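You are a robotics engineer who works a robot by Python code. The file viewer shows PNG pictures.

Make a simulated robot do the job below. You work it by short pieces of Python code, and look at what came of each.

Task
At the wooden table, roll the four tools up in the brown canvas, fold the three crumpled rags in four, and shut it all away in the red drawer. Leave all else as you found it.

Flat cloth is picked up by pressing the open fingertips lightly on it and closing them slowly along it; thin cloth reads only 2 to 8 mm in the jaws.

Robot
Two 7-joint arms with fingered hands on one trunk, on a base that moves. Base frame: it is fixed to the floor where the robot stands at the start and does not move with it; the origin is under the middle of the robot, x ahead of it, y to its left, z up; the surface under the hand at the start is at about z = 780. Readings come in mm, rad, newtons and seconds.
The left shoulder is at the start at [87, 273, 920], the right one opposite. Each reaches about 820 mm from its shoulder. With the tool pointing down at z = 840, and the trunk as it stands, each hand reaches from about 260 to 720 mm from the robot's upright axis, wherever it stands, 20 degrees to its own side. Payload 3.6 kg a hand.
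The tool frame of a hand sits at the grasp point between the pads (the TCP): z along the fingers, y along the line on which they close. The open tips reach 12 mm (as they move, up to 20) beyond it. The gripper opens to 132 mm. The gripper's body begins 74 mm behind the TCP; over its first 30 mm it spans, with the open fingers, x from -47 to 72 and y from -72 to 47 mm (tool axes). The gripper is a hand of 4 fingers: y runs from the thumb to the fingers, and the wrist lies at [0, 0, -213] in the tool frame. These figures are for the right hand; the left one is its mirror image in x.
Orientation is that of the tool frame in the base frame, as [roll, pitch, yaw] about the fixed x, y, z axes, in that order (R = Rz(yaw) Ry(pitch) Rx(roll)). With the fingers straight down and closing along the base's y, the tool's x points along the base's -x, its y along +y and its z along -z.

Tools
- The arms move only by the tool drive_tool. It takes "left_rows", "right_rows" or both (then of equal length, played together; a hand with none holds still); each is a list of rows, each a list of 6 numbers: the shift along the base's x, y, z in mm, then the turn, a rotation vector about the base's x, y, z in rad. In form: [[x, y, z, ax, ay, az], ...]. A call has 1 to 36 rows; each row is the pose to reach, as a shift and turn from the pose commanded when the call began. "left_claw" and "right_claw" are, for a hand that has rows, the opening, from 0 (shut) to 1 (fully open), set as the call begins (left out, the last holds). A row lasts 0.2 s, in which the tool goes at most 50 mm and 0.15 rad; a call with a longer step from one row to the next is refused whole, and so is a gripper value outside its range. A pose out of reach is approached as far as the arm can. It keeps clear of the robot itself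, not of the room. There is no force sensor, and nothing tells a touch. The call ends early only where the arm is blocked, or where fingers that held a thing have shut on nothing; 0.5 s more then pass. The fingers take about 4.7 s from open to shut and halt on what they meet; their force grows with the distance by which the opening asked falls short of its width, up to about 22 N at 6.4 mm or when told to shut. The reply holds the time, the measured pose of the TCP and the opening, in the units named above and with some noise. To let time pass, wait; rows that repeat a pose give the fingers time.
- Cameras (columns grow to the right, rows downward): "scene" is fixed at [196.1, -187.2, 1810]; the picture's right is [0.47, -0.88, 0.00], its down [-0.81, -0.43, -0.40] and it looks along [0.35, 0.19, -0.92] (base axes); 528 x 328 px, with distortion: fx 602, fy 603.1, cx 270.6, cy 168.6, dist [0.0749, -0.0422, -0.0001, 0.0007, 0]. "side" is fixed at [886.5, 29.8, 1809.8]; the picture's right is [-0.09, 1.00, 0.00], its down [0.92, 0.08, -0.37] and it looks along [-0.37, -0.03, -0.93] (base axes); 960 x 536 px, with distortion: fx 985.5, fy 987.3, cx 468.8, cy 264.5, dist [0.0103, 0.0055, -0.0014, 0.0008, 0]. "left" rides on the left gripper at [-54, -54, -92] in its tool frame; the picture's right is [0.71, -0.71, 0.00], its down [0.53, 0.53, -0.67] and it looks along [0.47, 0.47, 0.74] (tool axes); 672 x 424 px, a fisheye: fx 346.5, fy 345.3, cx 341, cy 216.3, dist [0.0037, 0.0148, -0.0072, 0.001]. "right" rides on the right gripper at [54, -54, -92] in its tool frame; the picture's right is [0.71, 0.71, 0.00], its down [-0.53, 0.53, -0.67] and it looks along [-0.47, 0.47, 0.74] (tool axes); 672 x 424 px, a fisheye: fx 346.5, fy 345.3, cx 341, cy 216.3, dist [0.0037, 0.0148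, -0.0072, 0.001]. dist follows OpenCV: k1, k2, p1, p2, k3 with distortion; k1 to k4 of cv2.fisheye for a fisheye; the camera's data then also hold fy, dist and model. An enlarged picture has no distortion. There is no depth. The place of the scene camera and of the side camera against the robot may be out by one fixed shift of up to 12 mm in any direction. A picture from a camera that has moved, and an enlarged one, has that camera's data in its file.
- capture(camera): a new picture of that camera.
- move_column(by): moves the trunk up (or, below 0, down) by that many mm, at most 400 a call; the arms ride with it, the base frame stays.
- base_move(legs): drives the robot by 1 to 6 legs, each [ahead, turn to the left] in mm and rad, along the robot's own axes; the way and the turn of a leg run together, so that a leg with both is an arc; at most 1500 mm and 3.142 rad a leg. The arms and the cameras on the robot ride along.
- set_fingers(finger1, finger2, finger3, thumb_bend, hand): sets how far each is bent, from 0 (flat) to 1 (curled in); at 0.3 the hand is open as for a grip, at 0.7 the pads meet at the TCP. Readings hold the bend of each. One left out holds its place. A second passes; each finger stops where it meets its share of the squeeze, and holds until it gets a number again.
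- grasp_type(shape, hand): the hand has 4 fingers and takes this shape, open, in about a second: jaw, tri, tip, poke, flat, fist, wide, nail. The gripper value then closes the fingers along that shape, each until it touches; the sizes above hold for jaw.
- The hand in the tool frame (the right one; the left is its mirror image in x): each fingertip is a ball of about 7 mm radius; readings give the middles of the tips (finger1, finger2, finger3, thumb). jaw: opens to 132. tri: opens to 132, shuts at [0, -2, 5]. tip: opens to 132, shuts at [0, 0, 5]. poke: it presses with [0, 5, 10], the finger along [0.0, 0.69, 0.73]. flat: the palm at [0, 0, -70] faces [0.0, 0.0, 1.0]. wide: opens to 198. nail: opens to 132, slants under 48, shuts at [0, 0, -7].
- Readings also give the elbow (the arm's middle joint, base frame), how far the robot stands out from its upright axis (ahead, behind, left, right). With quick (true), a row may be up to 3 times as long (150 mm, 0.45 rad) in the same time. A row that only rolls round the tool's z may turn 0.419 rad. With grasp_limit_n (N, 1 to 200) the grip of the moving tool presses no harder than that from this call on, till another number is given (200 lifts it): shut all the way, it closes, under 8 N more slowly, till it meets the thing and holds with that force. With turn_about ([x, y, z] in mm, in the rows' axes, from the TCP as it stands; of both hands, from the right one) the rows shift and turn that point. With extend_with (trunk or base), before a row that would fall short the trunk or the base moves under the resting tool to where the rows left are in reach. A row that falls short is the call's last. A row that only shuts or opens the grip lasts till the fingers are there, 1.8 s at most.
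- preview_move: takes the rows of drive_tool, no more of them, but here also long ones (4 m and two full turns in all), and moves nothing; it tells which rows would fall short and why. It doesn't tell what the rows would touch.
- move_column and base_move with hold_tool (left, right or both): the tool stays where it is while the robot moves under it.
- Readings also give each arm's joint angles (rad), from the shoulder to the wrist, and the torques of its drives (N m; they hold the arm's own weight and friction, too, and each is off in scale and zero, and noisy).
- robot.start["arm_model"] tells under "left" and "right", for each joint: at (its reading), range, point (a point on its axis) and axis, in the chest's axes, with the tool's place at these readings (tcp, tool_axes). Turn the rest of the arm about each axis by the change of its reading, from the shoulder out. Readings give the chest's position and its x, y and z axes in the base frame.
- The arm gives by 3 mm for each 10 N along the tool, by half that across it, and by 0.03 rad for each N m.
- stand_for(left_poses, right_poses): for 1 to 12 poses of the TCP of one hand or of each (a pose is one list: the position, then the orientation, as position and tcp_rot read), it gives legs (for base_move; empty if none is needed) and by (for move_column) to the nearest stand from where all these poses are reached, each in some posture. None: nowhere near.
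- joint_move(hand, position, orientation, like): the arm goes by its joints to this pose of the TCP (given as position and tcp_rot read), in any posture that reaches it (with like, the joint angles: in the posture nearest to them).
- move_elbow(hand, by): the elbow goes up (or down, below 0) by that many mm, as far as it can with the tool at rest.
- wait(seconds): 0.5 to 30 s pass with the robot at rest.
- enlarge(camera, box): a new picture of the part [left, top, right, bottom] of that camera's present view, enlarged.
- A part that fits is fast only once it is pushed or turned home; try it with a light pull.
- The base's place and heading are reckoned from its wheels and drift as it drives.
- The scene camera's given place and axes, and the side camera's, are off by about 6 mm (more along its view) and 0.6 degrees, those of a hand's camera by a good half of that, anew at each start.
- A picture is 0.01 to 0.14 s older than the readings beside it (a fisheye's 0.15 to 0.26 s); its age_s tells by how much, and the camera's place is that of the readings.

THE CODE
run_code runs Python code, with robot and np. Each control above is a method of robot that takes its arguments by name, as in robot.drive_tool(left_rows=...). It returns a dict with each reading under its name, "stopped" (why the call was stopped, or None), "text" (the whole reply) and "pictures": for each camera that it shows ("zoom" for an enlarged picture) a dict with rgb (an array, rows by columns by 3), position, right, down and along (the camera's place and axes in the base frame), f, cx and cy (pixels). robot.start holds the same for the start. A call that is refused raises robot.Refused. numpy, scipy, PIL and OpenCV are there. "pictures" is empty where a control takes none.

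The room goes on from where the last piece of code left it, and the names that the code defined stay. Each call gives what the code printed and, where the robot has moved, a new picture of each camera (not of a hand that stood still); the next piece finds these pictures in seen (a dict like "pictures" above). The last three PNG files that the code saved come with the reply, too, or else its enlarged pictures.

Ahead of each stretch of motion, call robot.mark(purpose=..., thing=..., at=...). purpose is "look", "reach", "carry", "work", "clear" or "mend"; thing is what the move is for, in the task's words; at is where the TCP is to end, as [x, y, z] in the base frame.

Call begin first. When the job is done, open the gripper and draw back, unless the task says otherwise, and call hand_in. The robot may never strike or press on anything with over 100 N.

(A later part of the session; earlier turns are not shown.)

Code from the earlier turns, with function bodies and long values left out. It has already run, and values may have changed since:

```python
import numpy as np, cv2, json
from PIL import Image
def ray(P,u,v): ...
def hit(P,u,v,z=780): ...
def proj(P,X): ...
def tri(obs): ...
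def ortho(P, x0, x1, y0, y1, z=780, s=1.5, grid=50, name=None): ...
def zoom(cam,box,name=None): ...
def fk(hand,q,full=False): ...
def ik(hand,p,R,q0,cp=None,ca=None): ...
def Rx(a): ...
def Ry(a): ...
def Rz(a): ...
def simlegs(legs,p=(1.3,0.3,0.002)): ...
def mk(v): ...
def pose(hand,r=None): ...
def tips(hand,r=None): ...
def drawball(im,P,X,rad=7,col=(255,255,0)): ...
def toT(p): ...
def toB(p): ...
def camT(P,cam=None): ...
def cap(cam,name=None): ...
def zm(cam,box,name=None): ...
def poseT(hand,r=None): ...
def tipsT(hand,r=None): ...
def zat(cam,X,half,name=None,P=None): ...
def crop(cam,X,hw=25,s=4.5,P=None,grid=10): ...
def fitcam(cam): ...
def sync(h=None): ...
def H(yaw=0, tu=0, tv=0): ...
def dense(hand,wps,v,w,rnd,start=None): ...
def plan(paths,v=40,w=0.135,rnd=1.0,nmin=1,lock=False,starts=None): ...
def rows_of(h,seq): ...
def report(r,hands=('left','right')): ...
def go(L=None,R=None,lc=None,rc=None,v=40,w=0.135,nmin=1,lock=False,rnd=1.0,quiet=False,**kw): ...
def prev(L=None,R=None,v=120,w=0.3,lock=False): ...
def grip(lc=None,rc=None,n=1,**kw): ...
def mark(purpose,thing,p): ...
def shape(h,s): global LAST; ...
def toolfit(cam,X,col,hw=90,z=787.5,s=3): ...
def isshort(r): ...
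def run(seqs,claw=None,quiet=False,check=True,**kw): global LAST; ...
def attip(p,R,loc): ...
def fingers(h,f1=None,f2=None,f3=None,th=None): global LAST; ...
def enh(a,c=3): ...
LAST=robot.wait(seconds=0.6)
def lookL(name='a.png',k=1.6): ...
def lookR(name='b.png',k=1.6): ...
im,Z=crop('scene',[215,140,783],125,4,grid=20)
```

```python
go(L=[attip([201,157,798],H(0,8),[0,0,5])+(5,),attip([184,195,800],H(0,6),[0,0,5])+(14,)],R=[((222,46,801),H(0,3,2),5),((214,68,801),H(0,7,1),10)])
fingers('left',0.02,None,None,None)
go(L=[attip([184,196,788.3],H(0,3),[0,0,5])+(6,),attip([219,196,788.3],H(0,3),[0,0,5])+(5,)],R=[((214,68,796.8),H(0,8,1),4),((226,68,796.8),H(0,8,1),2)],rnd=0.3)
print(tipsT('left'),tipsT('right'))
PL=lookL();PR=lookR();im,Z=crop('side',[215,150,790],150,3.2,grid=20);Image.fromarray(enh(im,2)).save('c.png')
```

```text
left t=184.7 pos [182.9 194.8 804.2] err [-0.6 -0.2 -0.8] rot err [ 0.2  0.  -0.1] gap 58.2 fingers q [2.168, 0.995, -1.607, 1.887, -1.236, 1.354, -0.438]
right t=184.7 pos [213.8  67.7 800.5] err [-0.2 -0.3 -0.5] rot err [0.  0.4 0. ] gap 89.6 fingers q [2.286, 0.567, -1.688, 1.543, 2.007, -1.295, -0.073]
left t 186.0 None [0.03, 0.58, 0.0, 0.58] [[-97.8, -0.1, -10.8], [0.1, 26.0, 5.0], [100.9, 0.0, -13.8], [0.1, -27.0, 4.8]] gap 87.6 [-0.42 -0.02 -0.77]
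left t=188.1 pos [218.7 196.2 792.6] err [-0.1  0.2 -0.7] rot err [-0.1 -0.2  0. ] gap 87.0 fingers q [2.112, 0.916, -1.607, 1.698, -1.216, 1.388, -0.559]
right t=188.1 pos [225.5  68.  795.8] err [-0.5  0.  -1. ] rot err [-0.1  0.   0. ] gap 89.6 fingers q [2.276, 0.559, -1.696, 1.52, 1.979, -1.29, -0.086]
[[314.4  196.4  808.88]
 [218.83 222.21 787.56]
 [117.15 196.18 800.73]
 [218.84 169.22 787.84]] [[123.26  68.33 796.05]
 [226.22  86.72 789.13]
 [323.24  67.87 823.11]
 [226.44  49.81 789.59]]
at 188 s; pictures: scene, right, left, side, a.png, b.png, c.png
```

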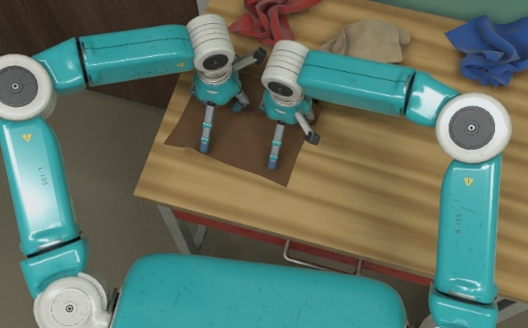

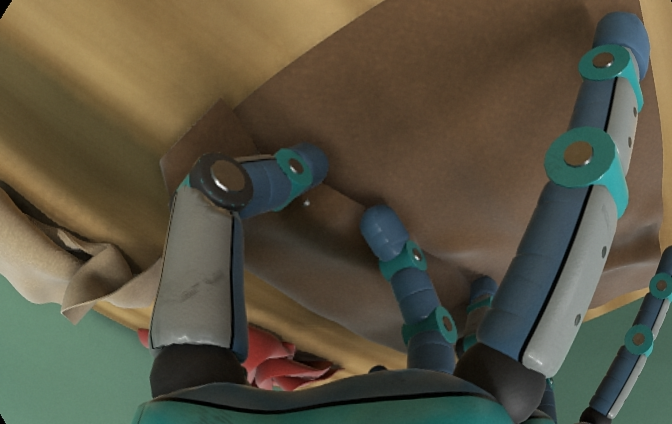

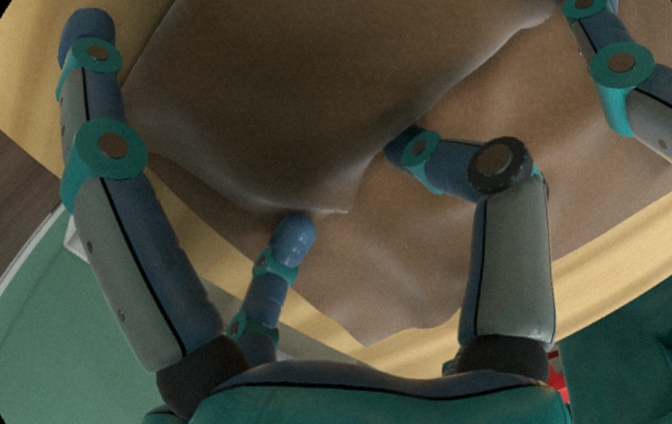

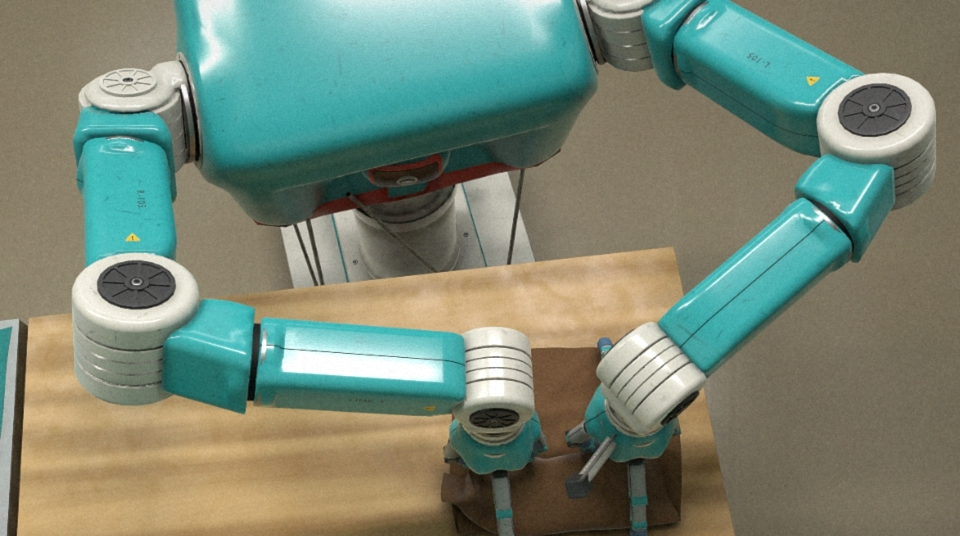

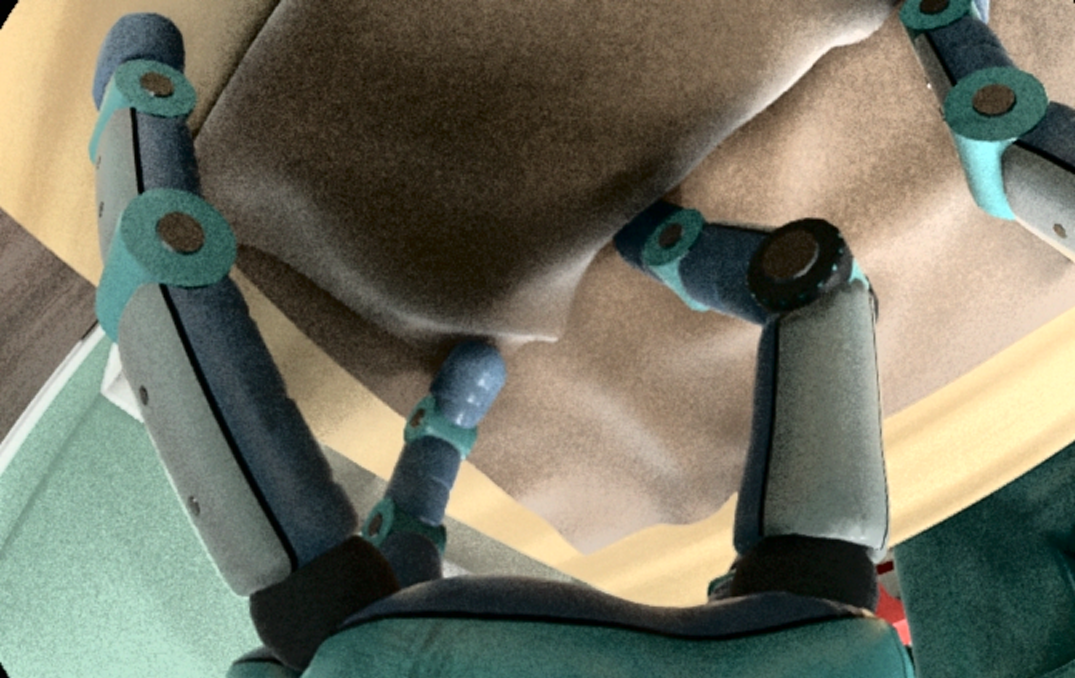

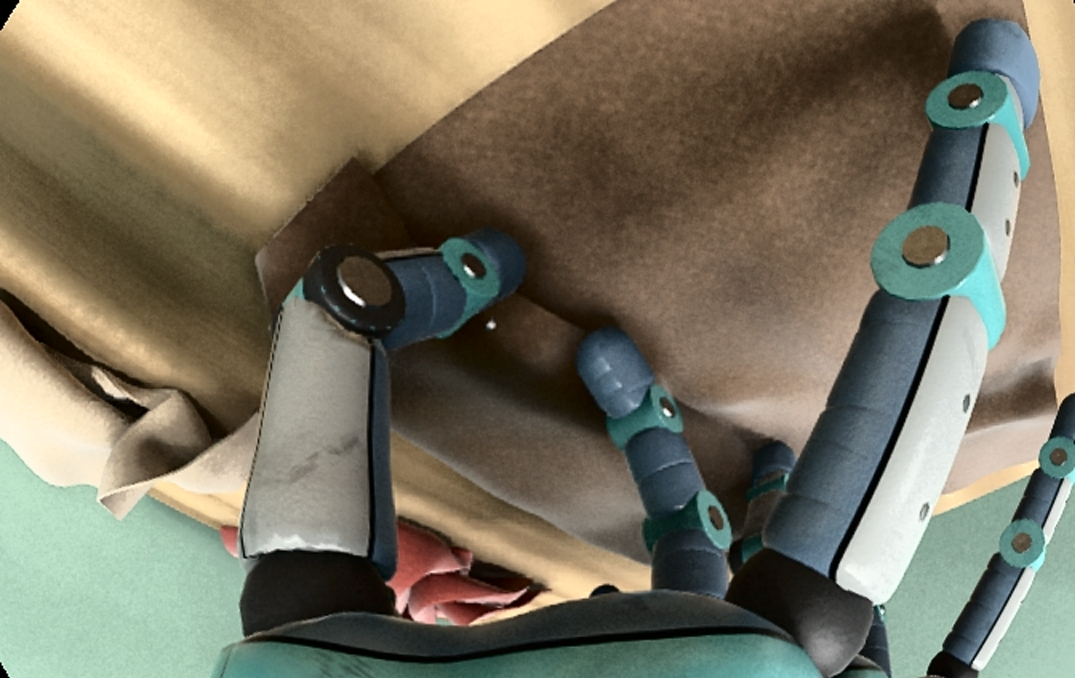

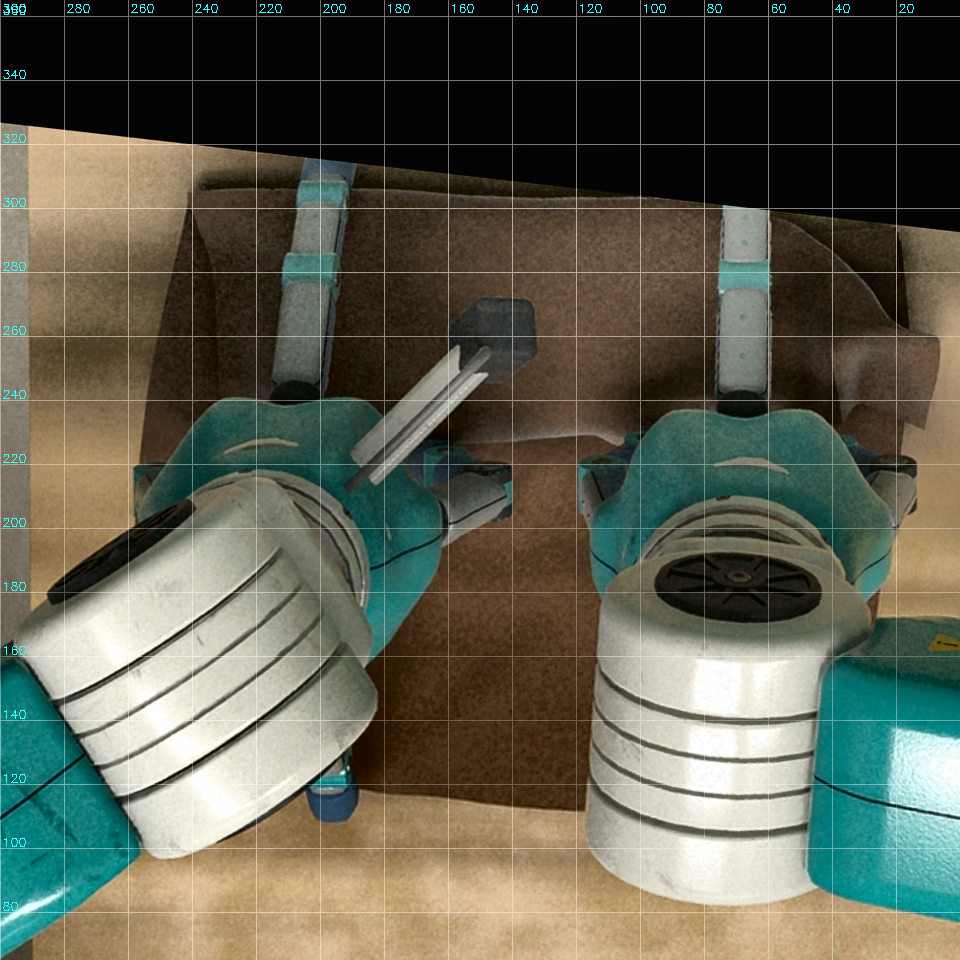

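```python
mark('work','brown canvas',[197,196,797])
fingers('left',0.14,None,None,None)
go(L=[attip([219,196,790.5],H(0,9.8),[0,0,5])+(4,4)],R=[((226,68,797.3),H(0,9.5,1),3)])
fingers('left',0.33,None,None,None)
fingers('right',None,None,0.5,None)
print(tipsT('left'),tipsT('right'))
go(L=[attip([196,196,792.5],H(0,7.5),[0,0,5])+(4,)])
print(tipsT('left'),tipsT('right'),LAST['right_bend'])
PL=lookL();PR=lookR();im,Z=crop('side',[215,150,790],150,3.2,grid=20);Image.fromarray(enh(im,2)).save('c.png')
```

```text
left t 189.0 None [0.14, 0.58, 0.0, 0.58] [[-89.2, -0.5, -3.9], [0.1, 26.0, 5.0], [100.9, 0.0, -13.8], [0.1, -27.0, 4.8]] gap 78.0 [-0.39  0.19 -0.69]
left t=191.0 pos [218.2 197.  795.2] err [ 0.1  1.  -0.2] rot err [-0.2 -0.1 -0.1] gap 78.0 fingers q [2.15, 0.965, -1.635, 1.812, -1.306, 1.299, -0.476]
right t=191.0 pos [225.7  68.  796.6] err [-0.3 -0.  -0.7] rot err [-0.1 -0.   0.2] gap 89.6 fingers q [2.288, 0.56, -1.702, 1.539, 1.958, -1.281, -0.065]
left t 192.1 None [0.32, 0.58, 0.0, 0.58] [[-70.1, 0.0, 4.8], [0.1, 26.0, 5.0], [100.9, 0.0, -13.8], [0.1, -27.0, 4.8]] gap 60.0 [-0.07  0.86 -0.53]
right t 193.5 None [0.0, 0.63, 0.33, 0.64] [[101.2, 0.5, -14.4], [0.2, 18.6, 7.0], [-66.8, 0.7, 8.2], [-0.1, -18.3, 6.0]] gap 89.6 [-0.32 -0.02 -0.7 ]
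[[286.83 196.83 801.95]
 [218.79 222.96 789.97]
 [116.23 197.06 791.23]
 [218.7  169.96 790.35]] [[123.49  68.09 794.09]
 [226.56  86.68 789.95]
 [292.91  68.91 799.56]
 [226.84  49.77 790.42]]
left t=195.3 pos [195.4 197.  796.7] err [ 0.1  1.  -0.8] rot err [ 0.1 -0.2 -0.1] gap 59.2 fingers q [2.159, 0.988, -1.625, 1.871, -1.272, 1.325, -0.449]
[[264.47 196.8  800.96]
 [196.03 223.   791.77]
 [ 93.59 197.11 796.9 ]
 [195.94 170.   791.89]] [[123.61  68.17 794.18]
 [226.68  86.76 790.15]
 [268.4   68.71 797.91]
 [226.97  49.85 790.62]] [0.0, 0.63, 0.49, 0.64]
at 196 s; pictures: scene, left, side, a.png, b.png, c.png
```

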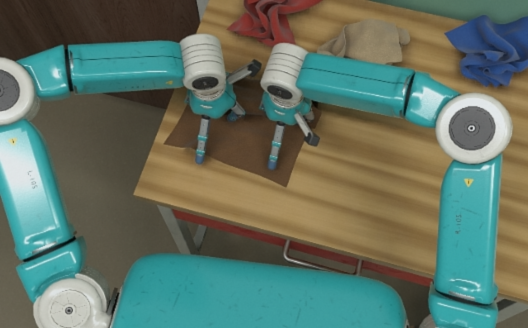

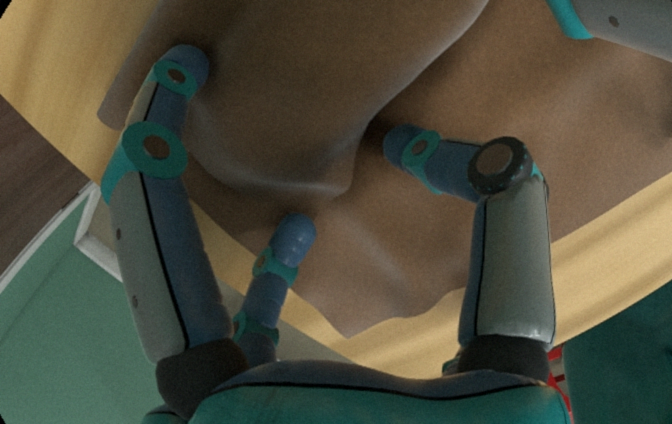

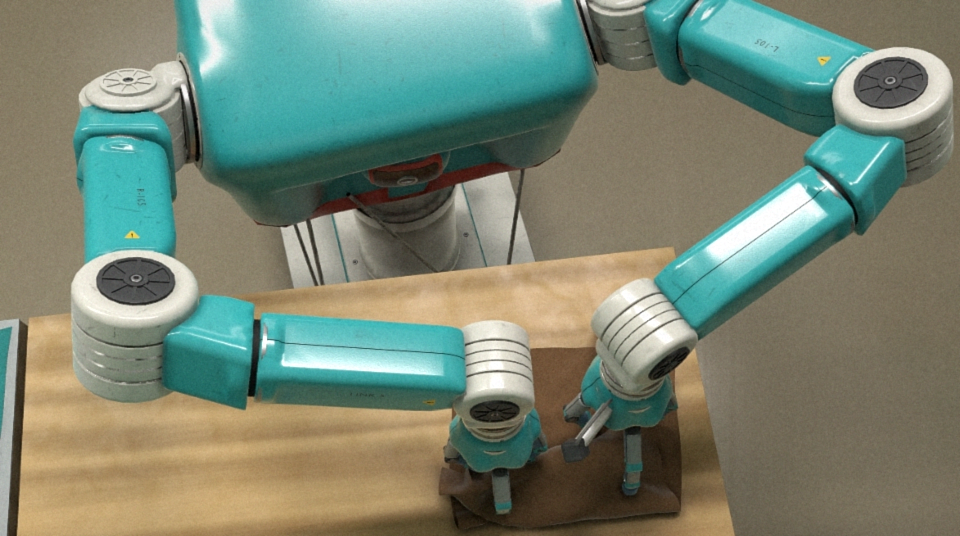

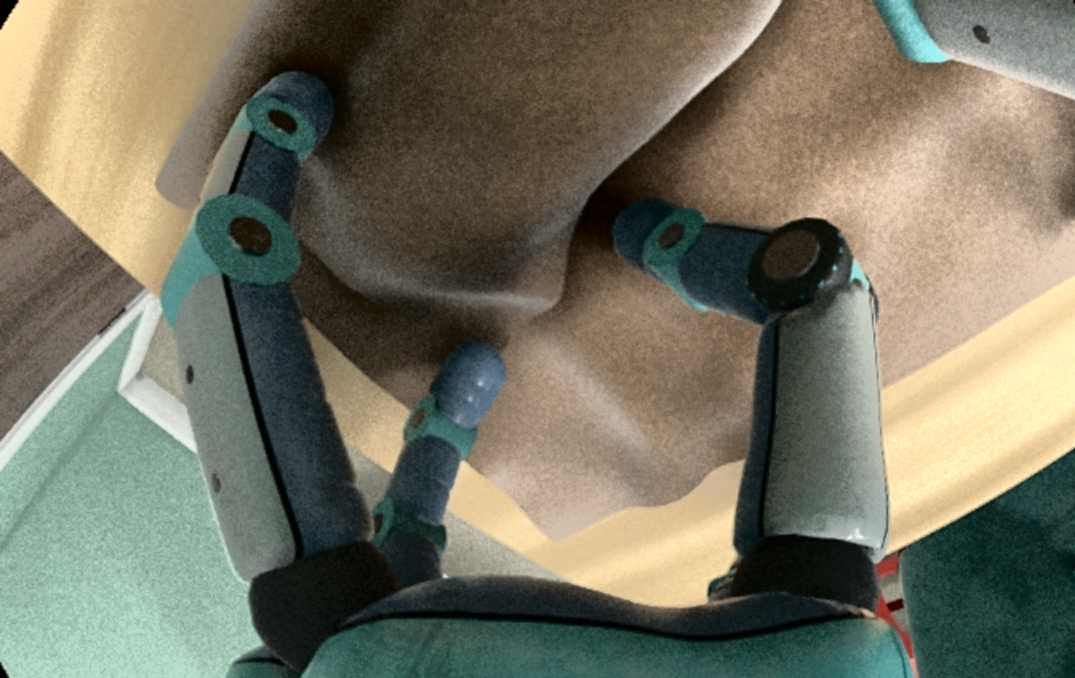

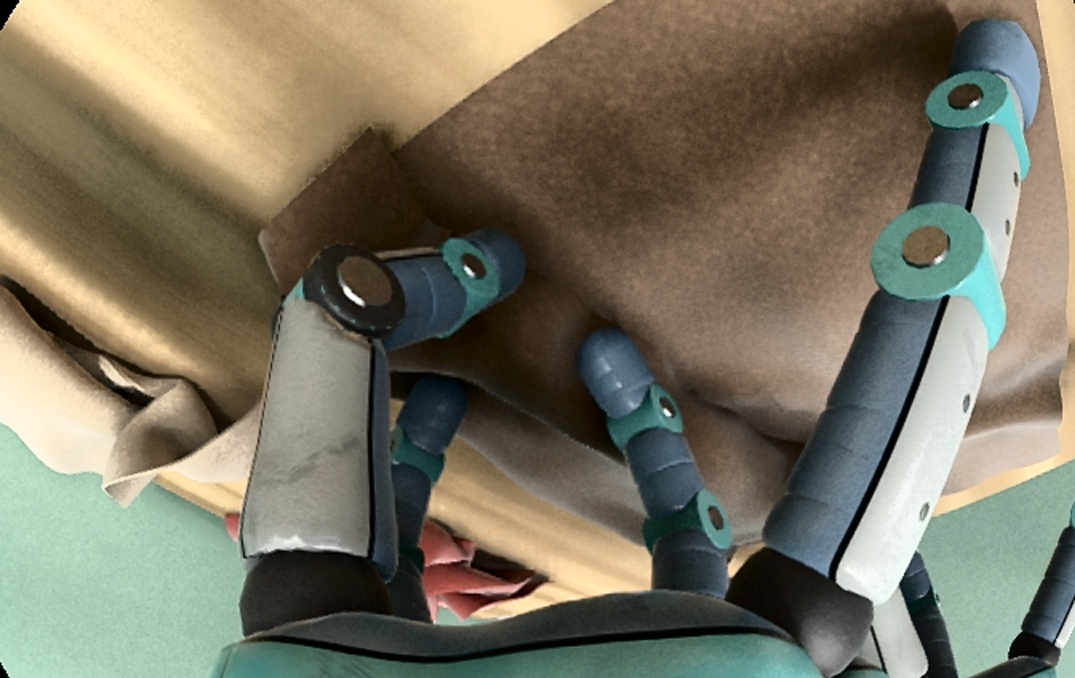

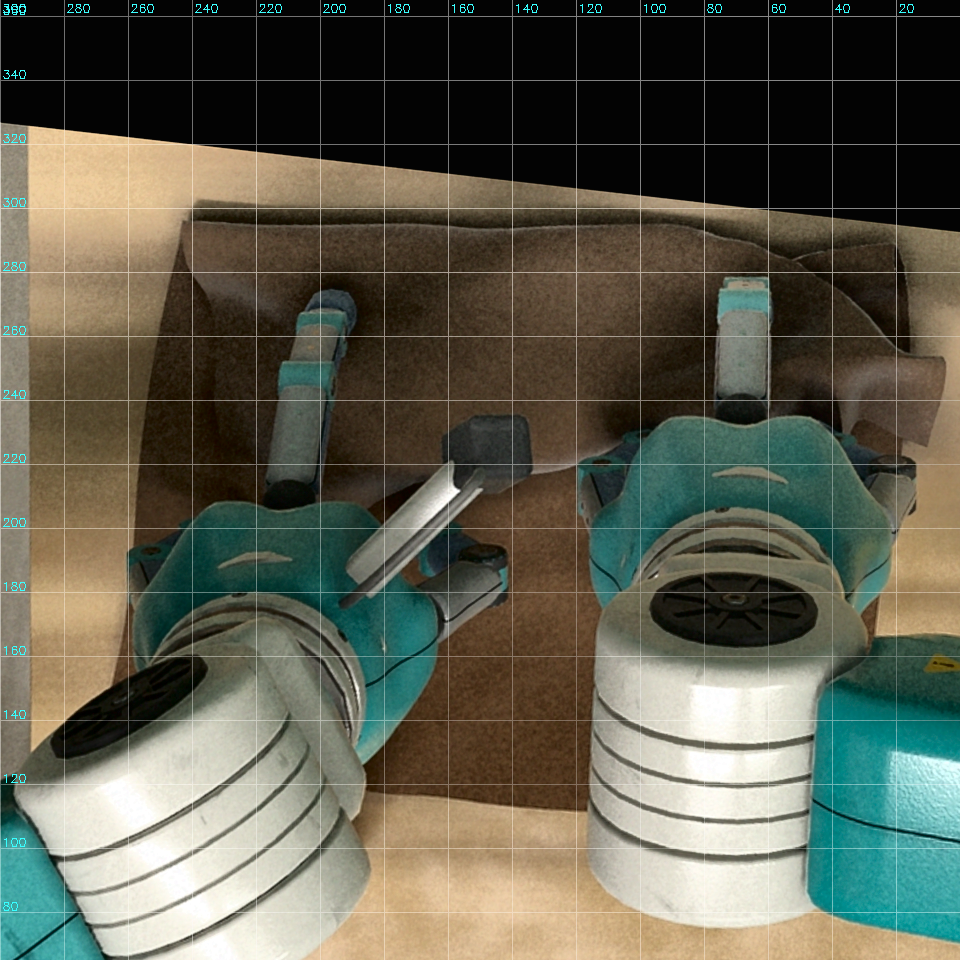

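```python
def toolvec(h,i):
    p,R=poseT(h);return R.T@(tipsT(h)[i]-p)
l1=toolvec('left',0);r3=toolvec('right',2);print(l1,r3)
mark('work','brown canvas',[138,196,803])
go(L=[attip([252,196,801.5],H(0,4),l1)+(4,),attip([209,196,802.6],H(0,2),l1)+(5,)],R=[attip([256,68,799],H(0,0,1),r3)+(4,),attip([210,68,800],H(0,-4,1),r3)+(5,)],lock=True)
print(tipsT('left'),tipsT('right'),LAST['right_bend'])
PL=lookL();PR=lookR();im,Z=crop('side',[190,150,790],150,3.2,grid=20);Image.fromarray(enh(im,2)).save('c.png')
```

```text
[-69.   -0.1   5. ] [-42.2   0.5   6. ]
left t=198.6 pos [139.7 197.1 804.6] err [-0.2  1.  -0.6] rot err [-0.1 -0.2 -0.2] gap 58.8 fingers q [2.176, 1.051, -1.588, 2.007, -1.173, 1.372, -0.382]
right t=198.6 pos [168.7  67.5 808. ] err [ 0.4  0.2 -0.9] rot err [ 0.   0.1 -0.1] gap 89.6 fingers q [2.251, 0.576, -1.611, 1.553, 2.157, -1.368, -0.08]
[[208.81 196.76 802.23]
 [139.85 223.09 799.56]
 [ 38.32 197.47 814.56]
 [139.66 170.09 799.84]] [[ 68.78  67.81 829.65]
 [168.01  86.25 801.36]
 [208.34  68.19 800.44]
 [168.32  49.33 801.69]] [0.0, 0.63, 0.5, 0.64]
at 199 s; pictures: scene, right, left, side, a.png, b.png, c.png
```

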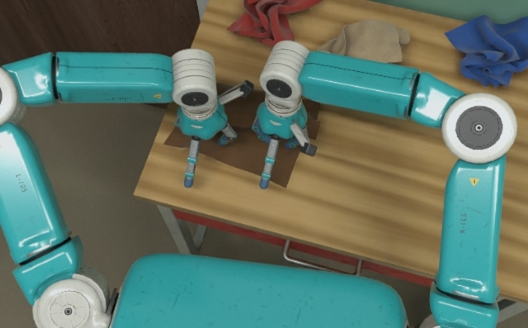

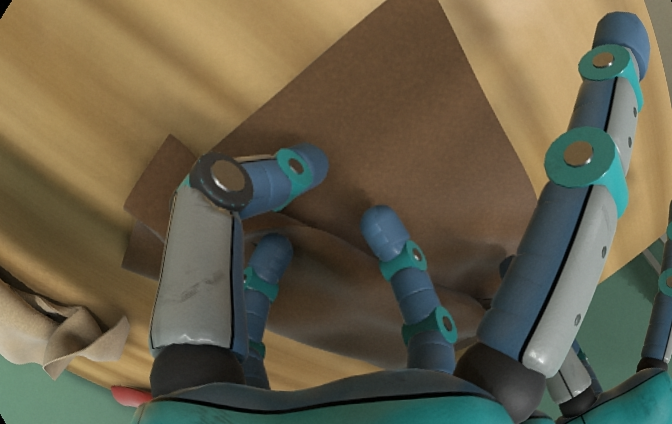

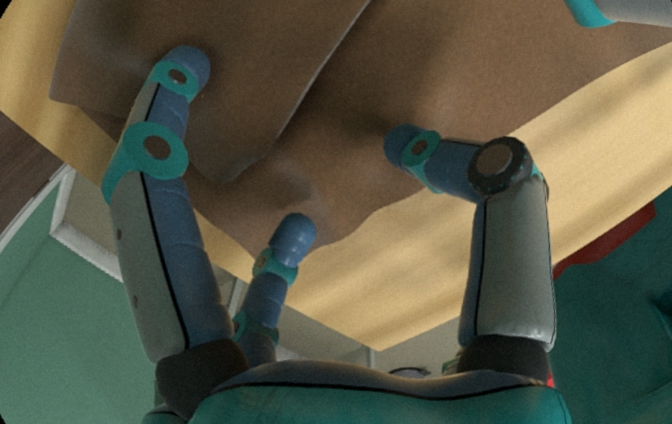

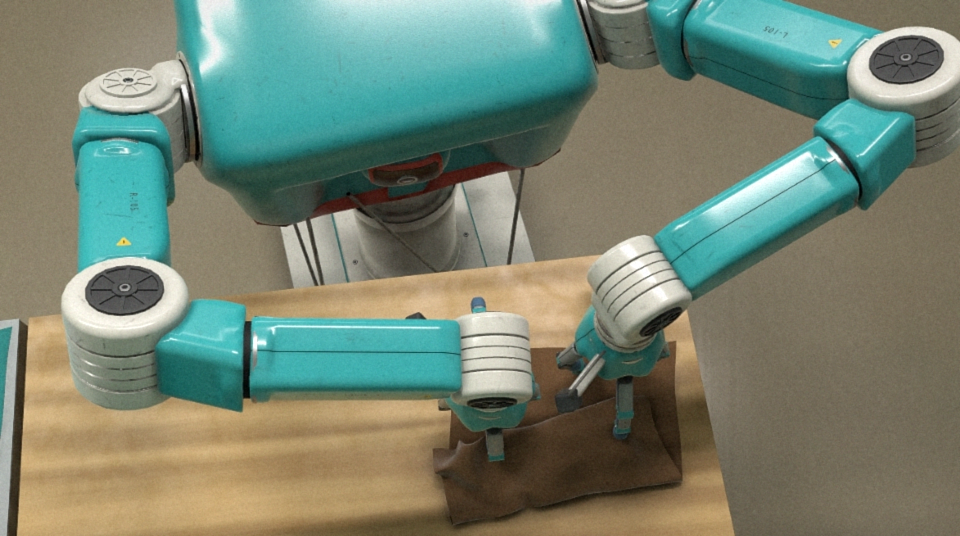

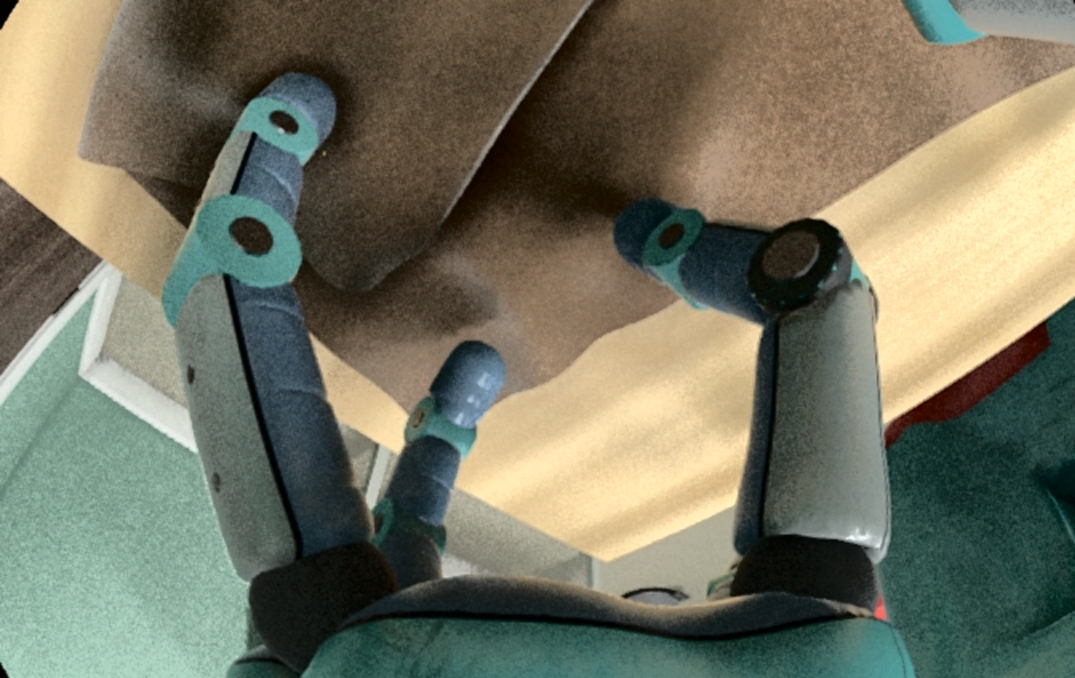

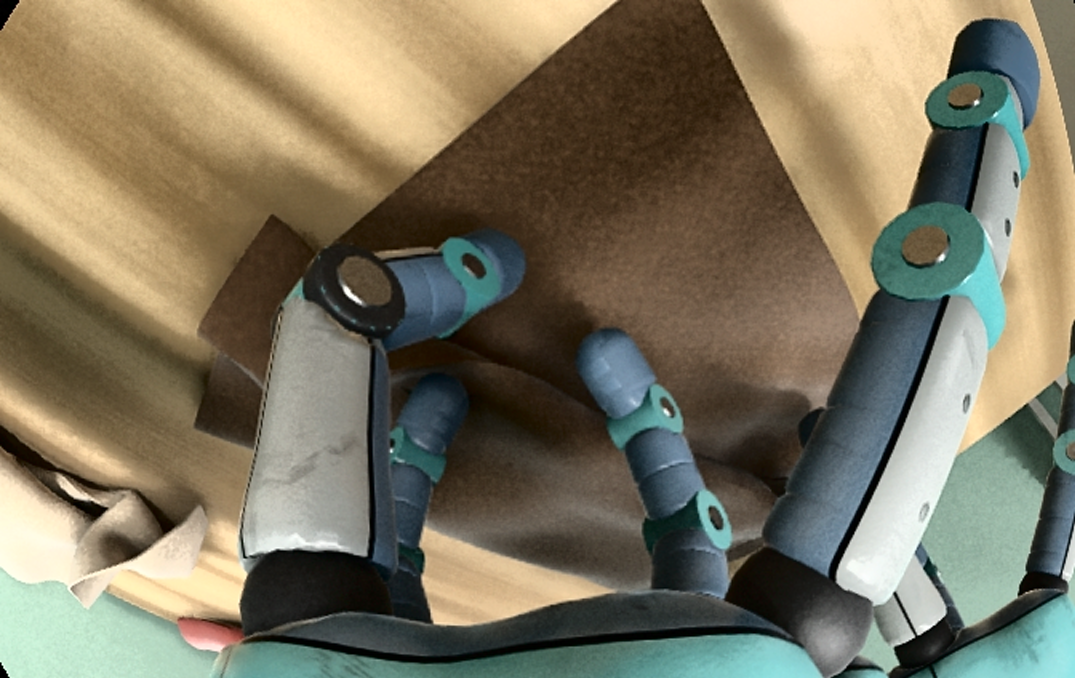

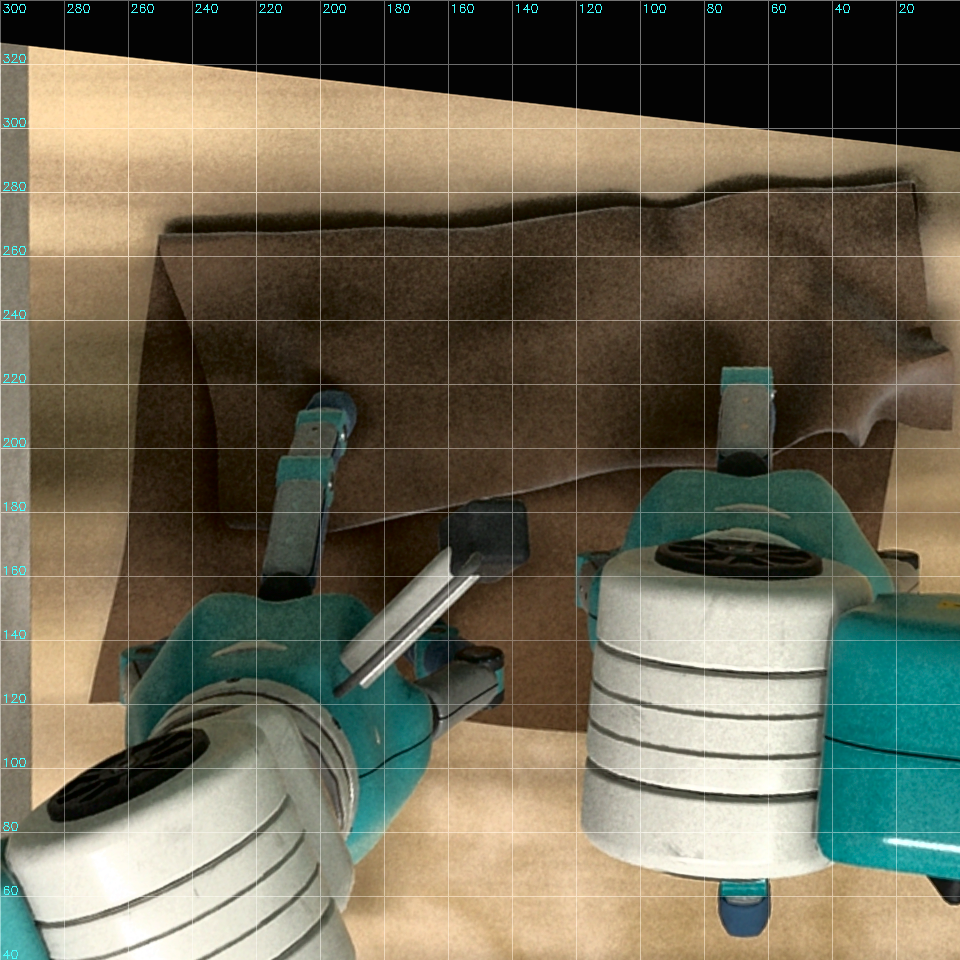

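```python
mark('work','brown canvas',[163,157,793])
go(L=[((140,196,812),H(0,2),8),((152,178,812),H(0,0),14)],R=[((168,67,818),H(0,-3,1),8),((174,56,817),H(0,0,1),10)])
fingers('left',0.08,None,0.58,None)
fingers('right',None,None,0.05,None)
go(L=[attip([162,158,798],H(0,1),[0,0,5])+(10,),attip([163,157,787.8],H(0,5.5),[0,0,5])+(4,)],R=[((181,46,808),H(0,2,1),10),((186,44,797.3),H(0,3,1),4)],lock=True)
print(tipsT('left'),LAST['left_bend'],tipsT('right'),LAST['right_bend'])
PL=lookL();PR=lookR();im,Z=crop('side',[190,150,790],150,3.2,grid=20);Image.fromarray(enh(im,2)).save('c.png')
```

```text
left t=199.8 pos [152.2 178.8 811.4] err [ 0.2  0.8 -0.6] rot err [ 0.1 -0.  -0. ] gap 58.4 fingers q [2.204, 0.969, -1.602, 1.897, -1.112, 1.4, -0.415]
right t=199.8 pos [174.   56.6 816.2] err [-0.   0.6 -0.8] rot err [0.1 0.2 0. ] gap 89.6 fingers q [2.304, 0.62, -1.641, 1.614, 2.131, -1.339, -0.061]
left t 201.0 None [0.09, 0.58, 0.33, 0.58] [[-93.0, -0.7, -8.0], [0.1, 26.0, 5.0], [66.3, 0.3, 8.2], [0.1, -27.0, 4.8]] gap 82.8 [-0.04  0.69 -0.6 ]
right t 202.3 None [0.0, 0.63, 0.22, 0.64] [[101.2, 0.5, -14.4], [0.2, 18.6, 7.0], [-81.4, -0.4, -1.0], [-0.1, -18.3, 6.0]] gap 89.6 [-0.24  0.66 -0.9 ]
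left t=204.0 pos [162.5 157.5 793.9] err [0.  0.5 1.1] rot err [-0.1 -0.  -0.1] gap 84.2 fingers q [2.196, 0.916, -1.614, 1.932, -1.227, 1.312, -0.319]
right t=204.0 pos [185.5  44.1 797. ] err [-0.5  0.1 -0.3] rot err [0.1 0.4 0.1] gap 89.6 fingers q [2.281, 0.648, -1.672, 1.676, 2.051, -1.288, -0.038]
[[256.41 156.86 811.28]
 [162.97 183.47 788.87]
 [135.66 157.71 786.19]
 [162.87 130.47 789.16]] [0.07, 0.58, 0.57, 0.58] [[ 83.79  44.14 806.84]
 [185.61  62.81 790.36]
 [281.68  43.23 811.62]
 [185.95  25.9  790.65]] [0.0, 0.63, 0.05, 0.64]
at 204 s; pictures: scene, right, left, side, a.png, b.png, c.png
```

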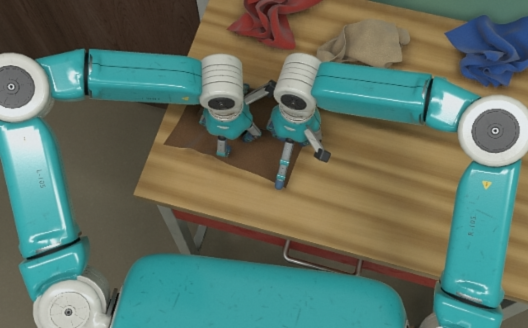

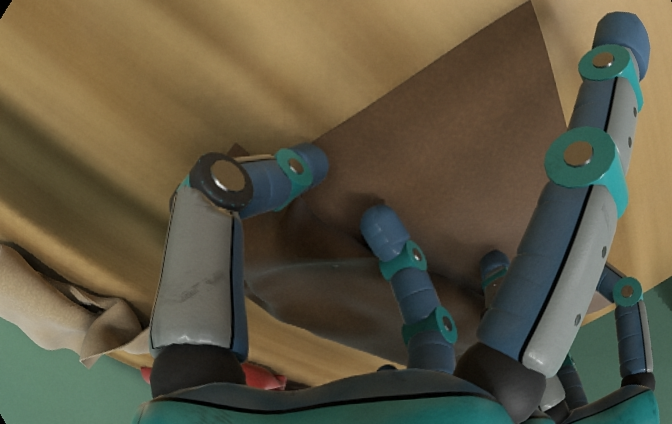

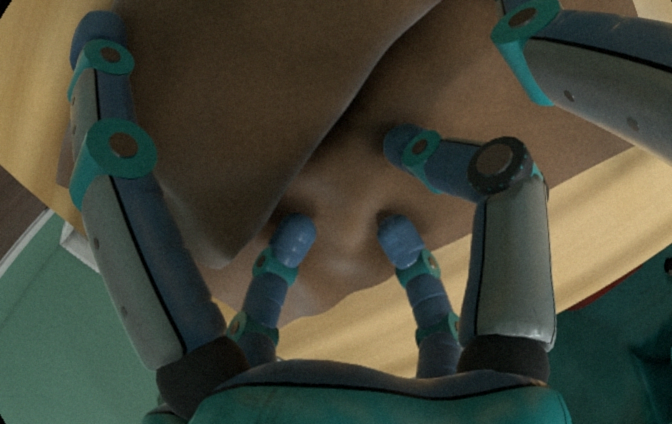

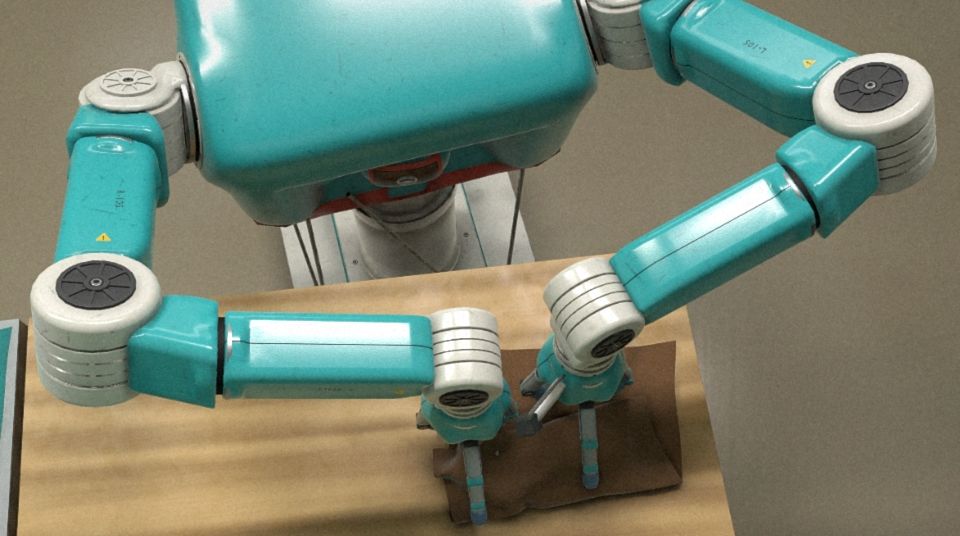

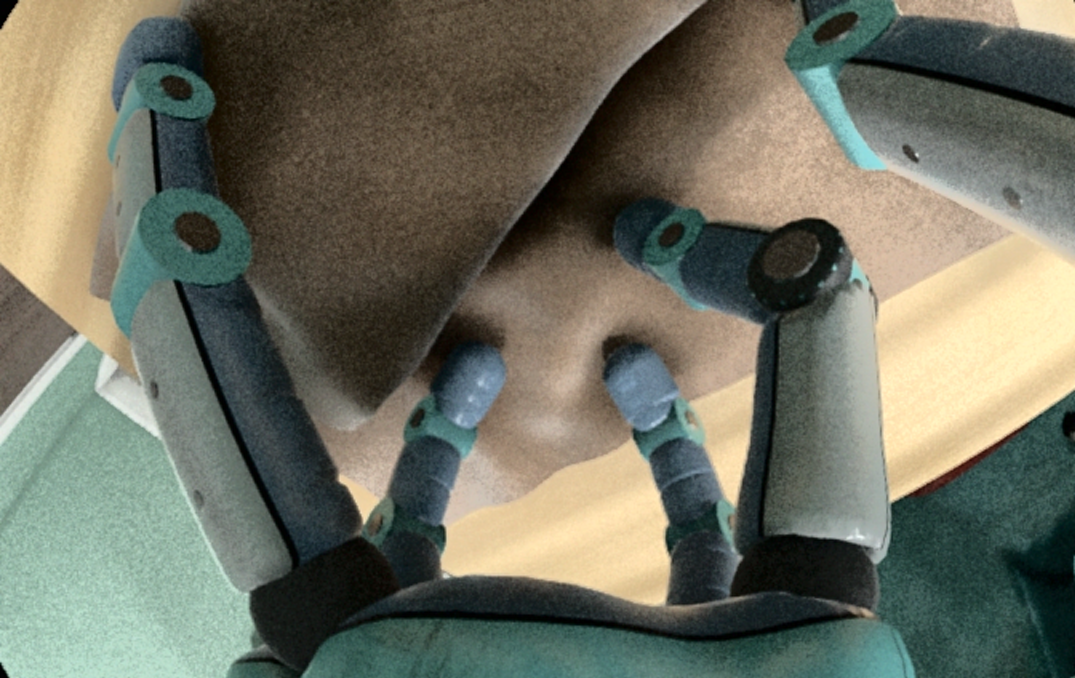

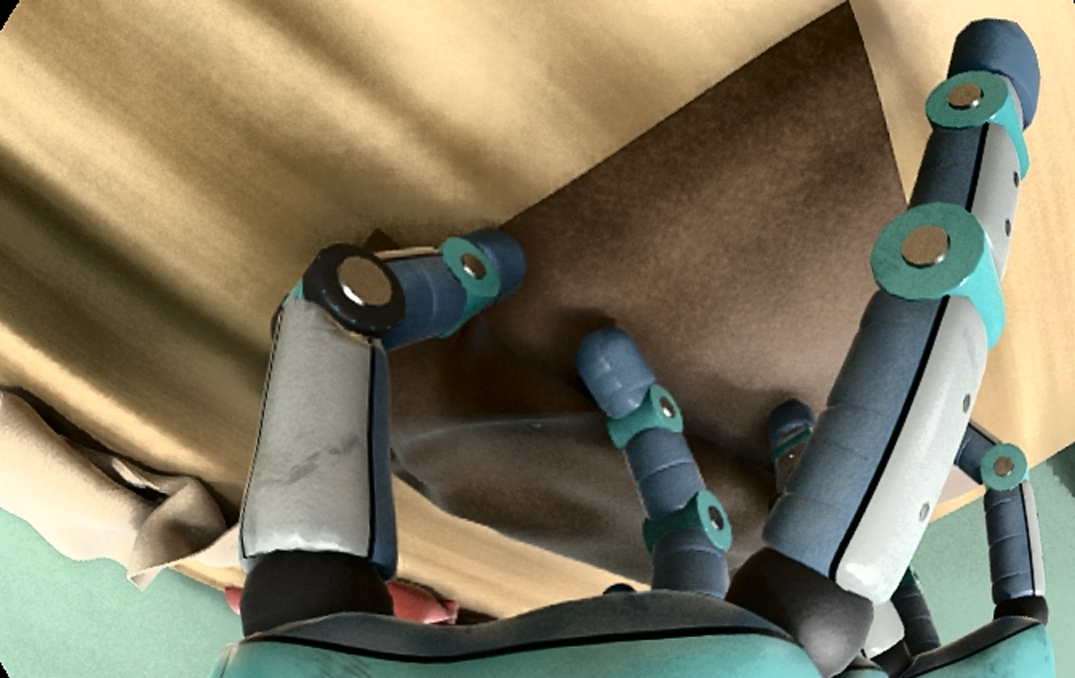

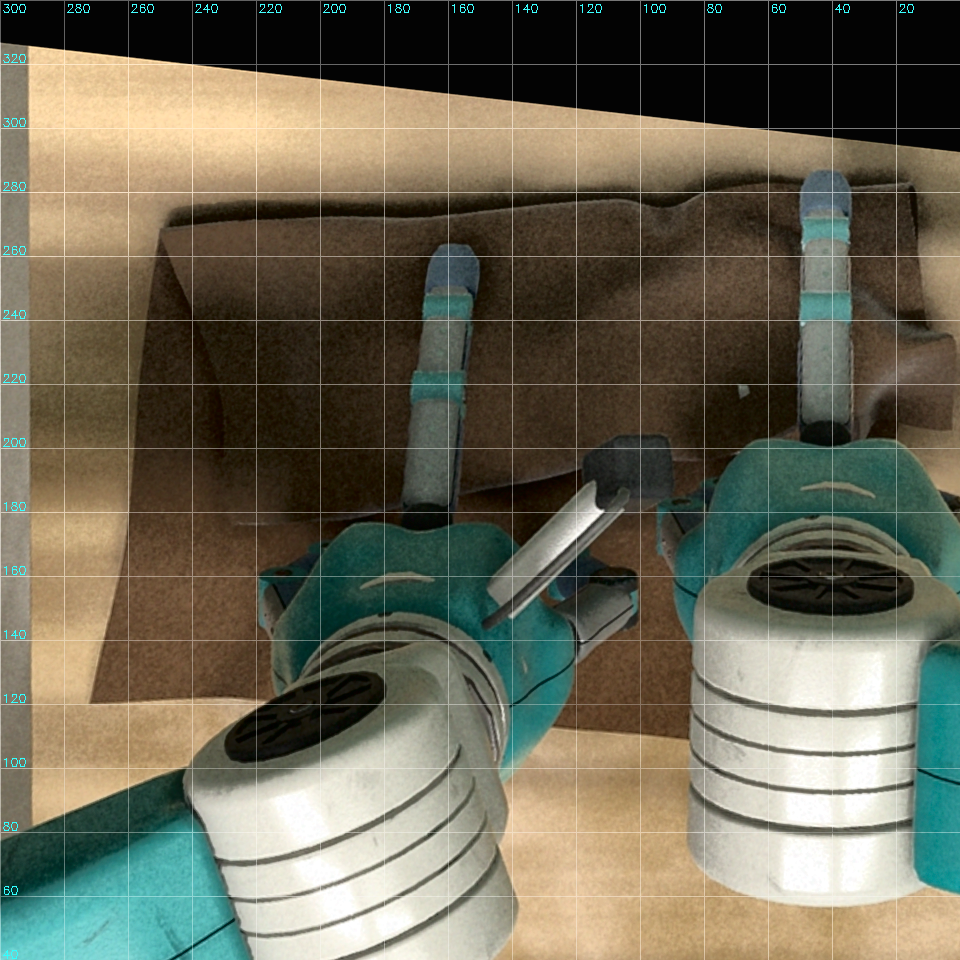

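```python
go(L=[attip([163,157,788.3],H(0,5.0),[0,0,5])+(3,1)],R=[((193,44,797.3),H(0,3,1),4)])
fingers('left',None,None,0.42,None)
print(tipsT('left'))
go(L=[attip([166,157,788.5],H(0,3.3),[0,0,5])+(3,2)])
fingers('left',None,None,0.29,None)
print(tipsT('left'))
go(L=[attip([168,157,788.5],H(0,2.7),[0,0,5])+(3,2)])
print(tipsT('left'),LAST['left_bend'])
PL=lookL();PR=lookR();im,Z=crop('side',[170,150,790],150,3.2,grid=20);Image.fromarray(enh(im,2)).save('c.png')
```

```text
left t=204.9 pos [162.  157.9 793.4] err [-0.5  0.9  0.1] rot err [-0.3  0.1 -0.1] gap 84.2 fingers q [2.192, 0.916, -1.613, 1.929, -1.218, 1.314, -0.326]
right t=204.9 pos [192.4  44.  796.8] err [-0.6 -0.  -0.5] rot err [0.1 0.4 0.1] gap 89.6 fingers q [2.272, 0.646, -1.67, 1.653, 2.049, -1.295, -0.058]
left t 206.1 None [0.07, 0.58, 0.46, 0.58] [[-95.1, -0.5, -8.3], [0.1, 26.0, 5.0], [45.7, -0.3, 5.1], [0.1, -27.0, 4.8]] gap 84.2 [0.26 0.83 1.82]
[[256.9  157.53 811.35]
 [163.12 183.8  789.96]
 [117.72 157.43 786.19]
 [163.16 130.81 790.46]]
left t=206.9 pos [165.9 158.3 794.1] err [0.2 1.3 0.6] rot err [-0.1 -0.1  0.1] gap 84.2 fingers q [2.185, 0.904, -1.609, 1.887, -1.192, 1.337, -0.356]
left t 208.2 None [0.07, 0.58, 0.41, 0.58] [[-95.1, -0.5, -8.3], [0.1, 26.0, 5.0], [53.7, -0.1, 5.7], [0.1, -27.0, 4.8]] gap 84.2 [0.28 1.29 1.31]
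[[260.45 157.97 808.6 ]
 [166.14 184.28 789.71]
 [112.71 158.09 786.  ]
 [166.2  131.28 790.1 ]]
left t=209.1 pos [167.9 157.8 794.5] err [0.2 0.8 1. ] rot err [-0.2  0.   0.2] gap 84.2 fingers q [2.18, 0.897, -1.607, 1.868, -1.182, 1.346, -0.37]
[[262.53 157.66 807.26]
 [167.97 183.77 789.41]
 [110.2  157.16 785.28]
 [168.14 130.77 789.8 ]] [0.07, 0.58, 0.39, 0.58]
at 210 s; pictures: scene, right, left, side, a.png, b.png, c.png
```

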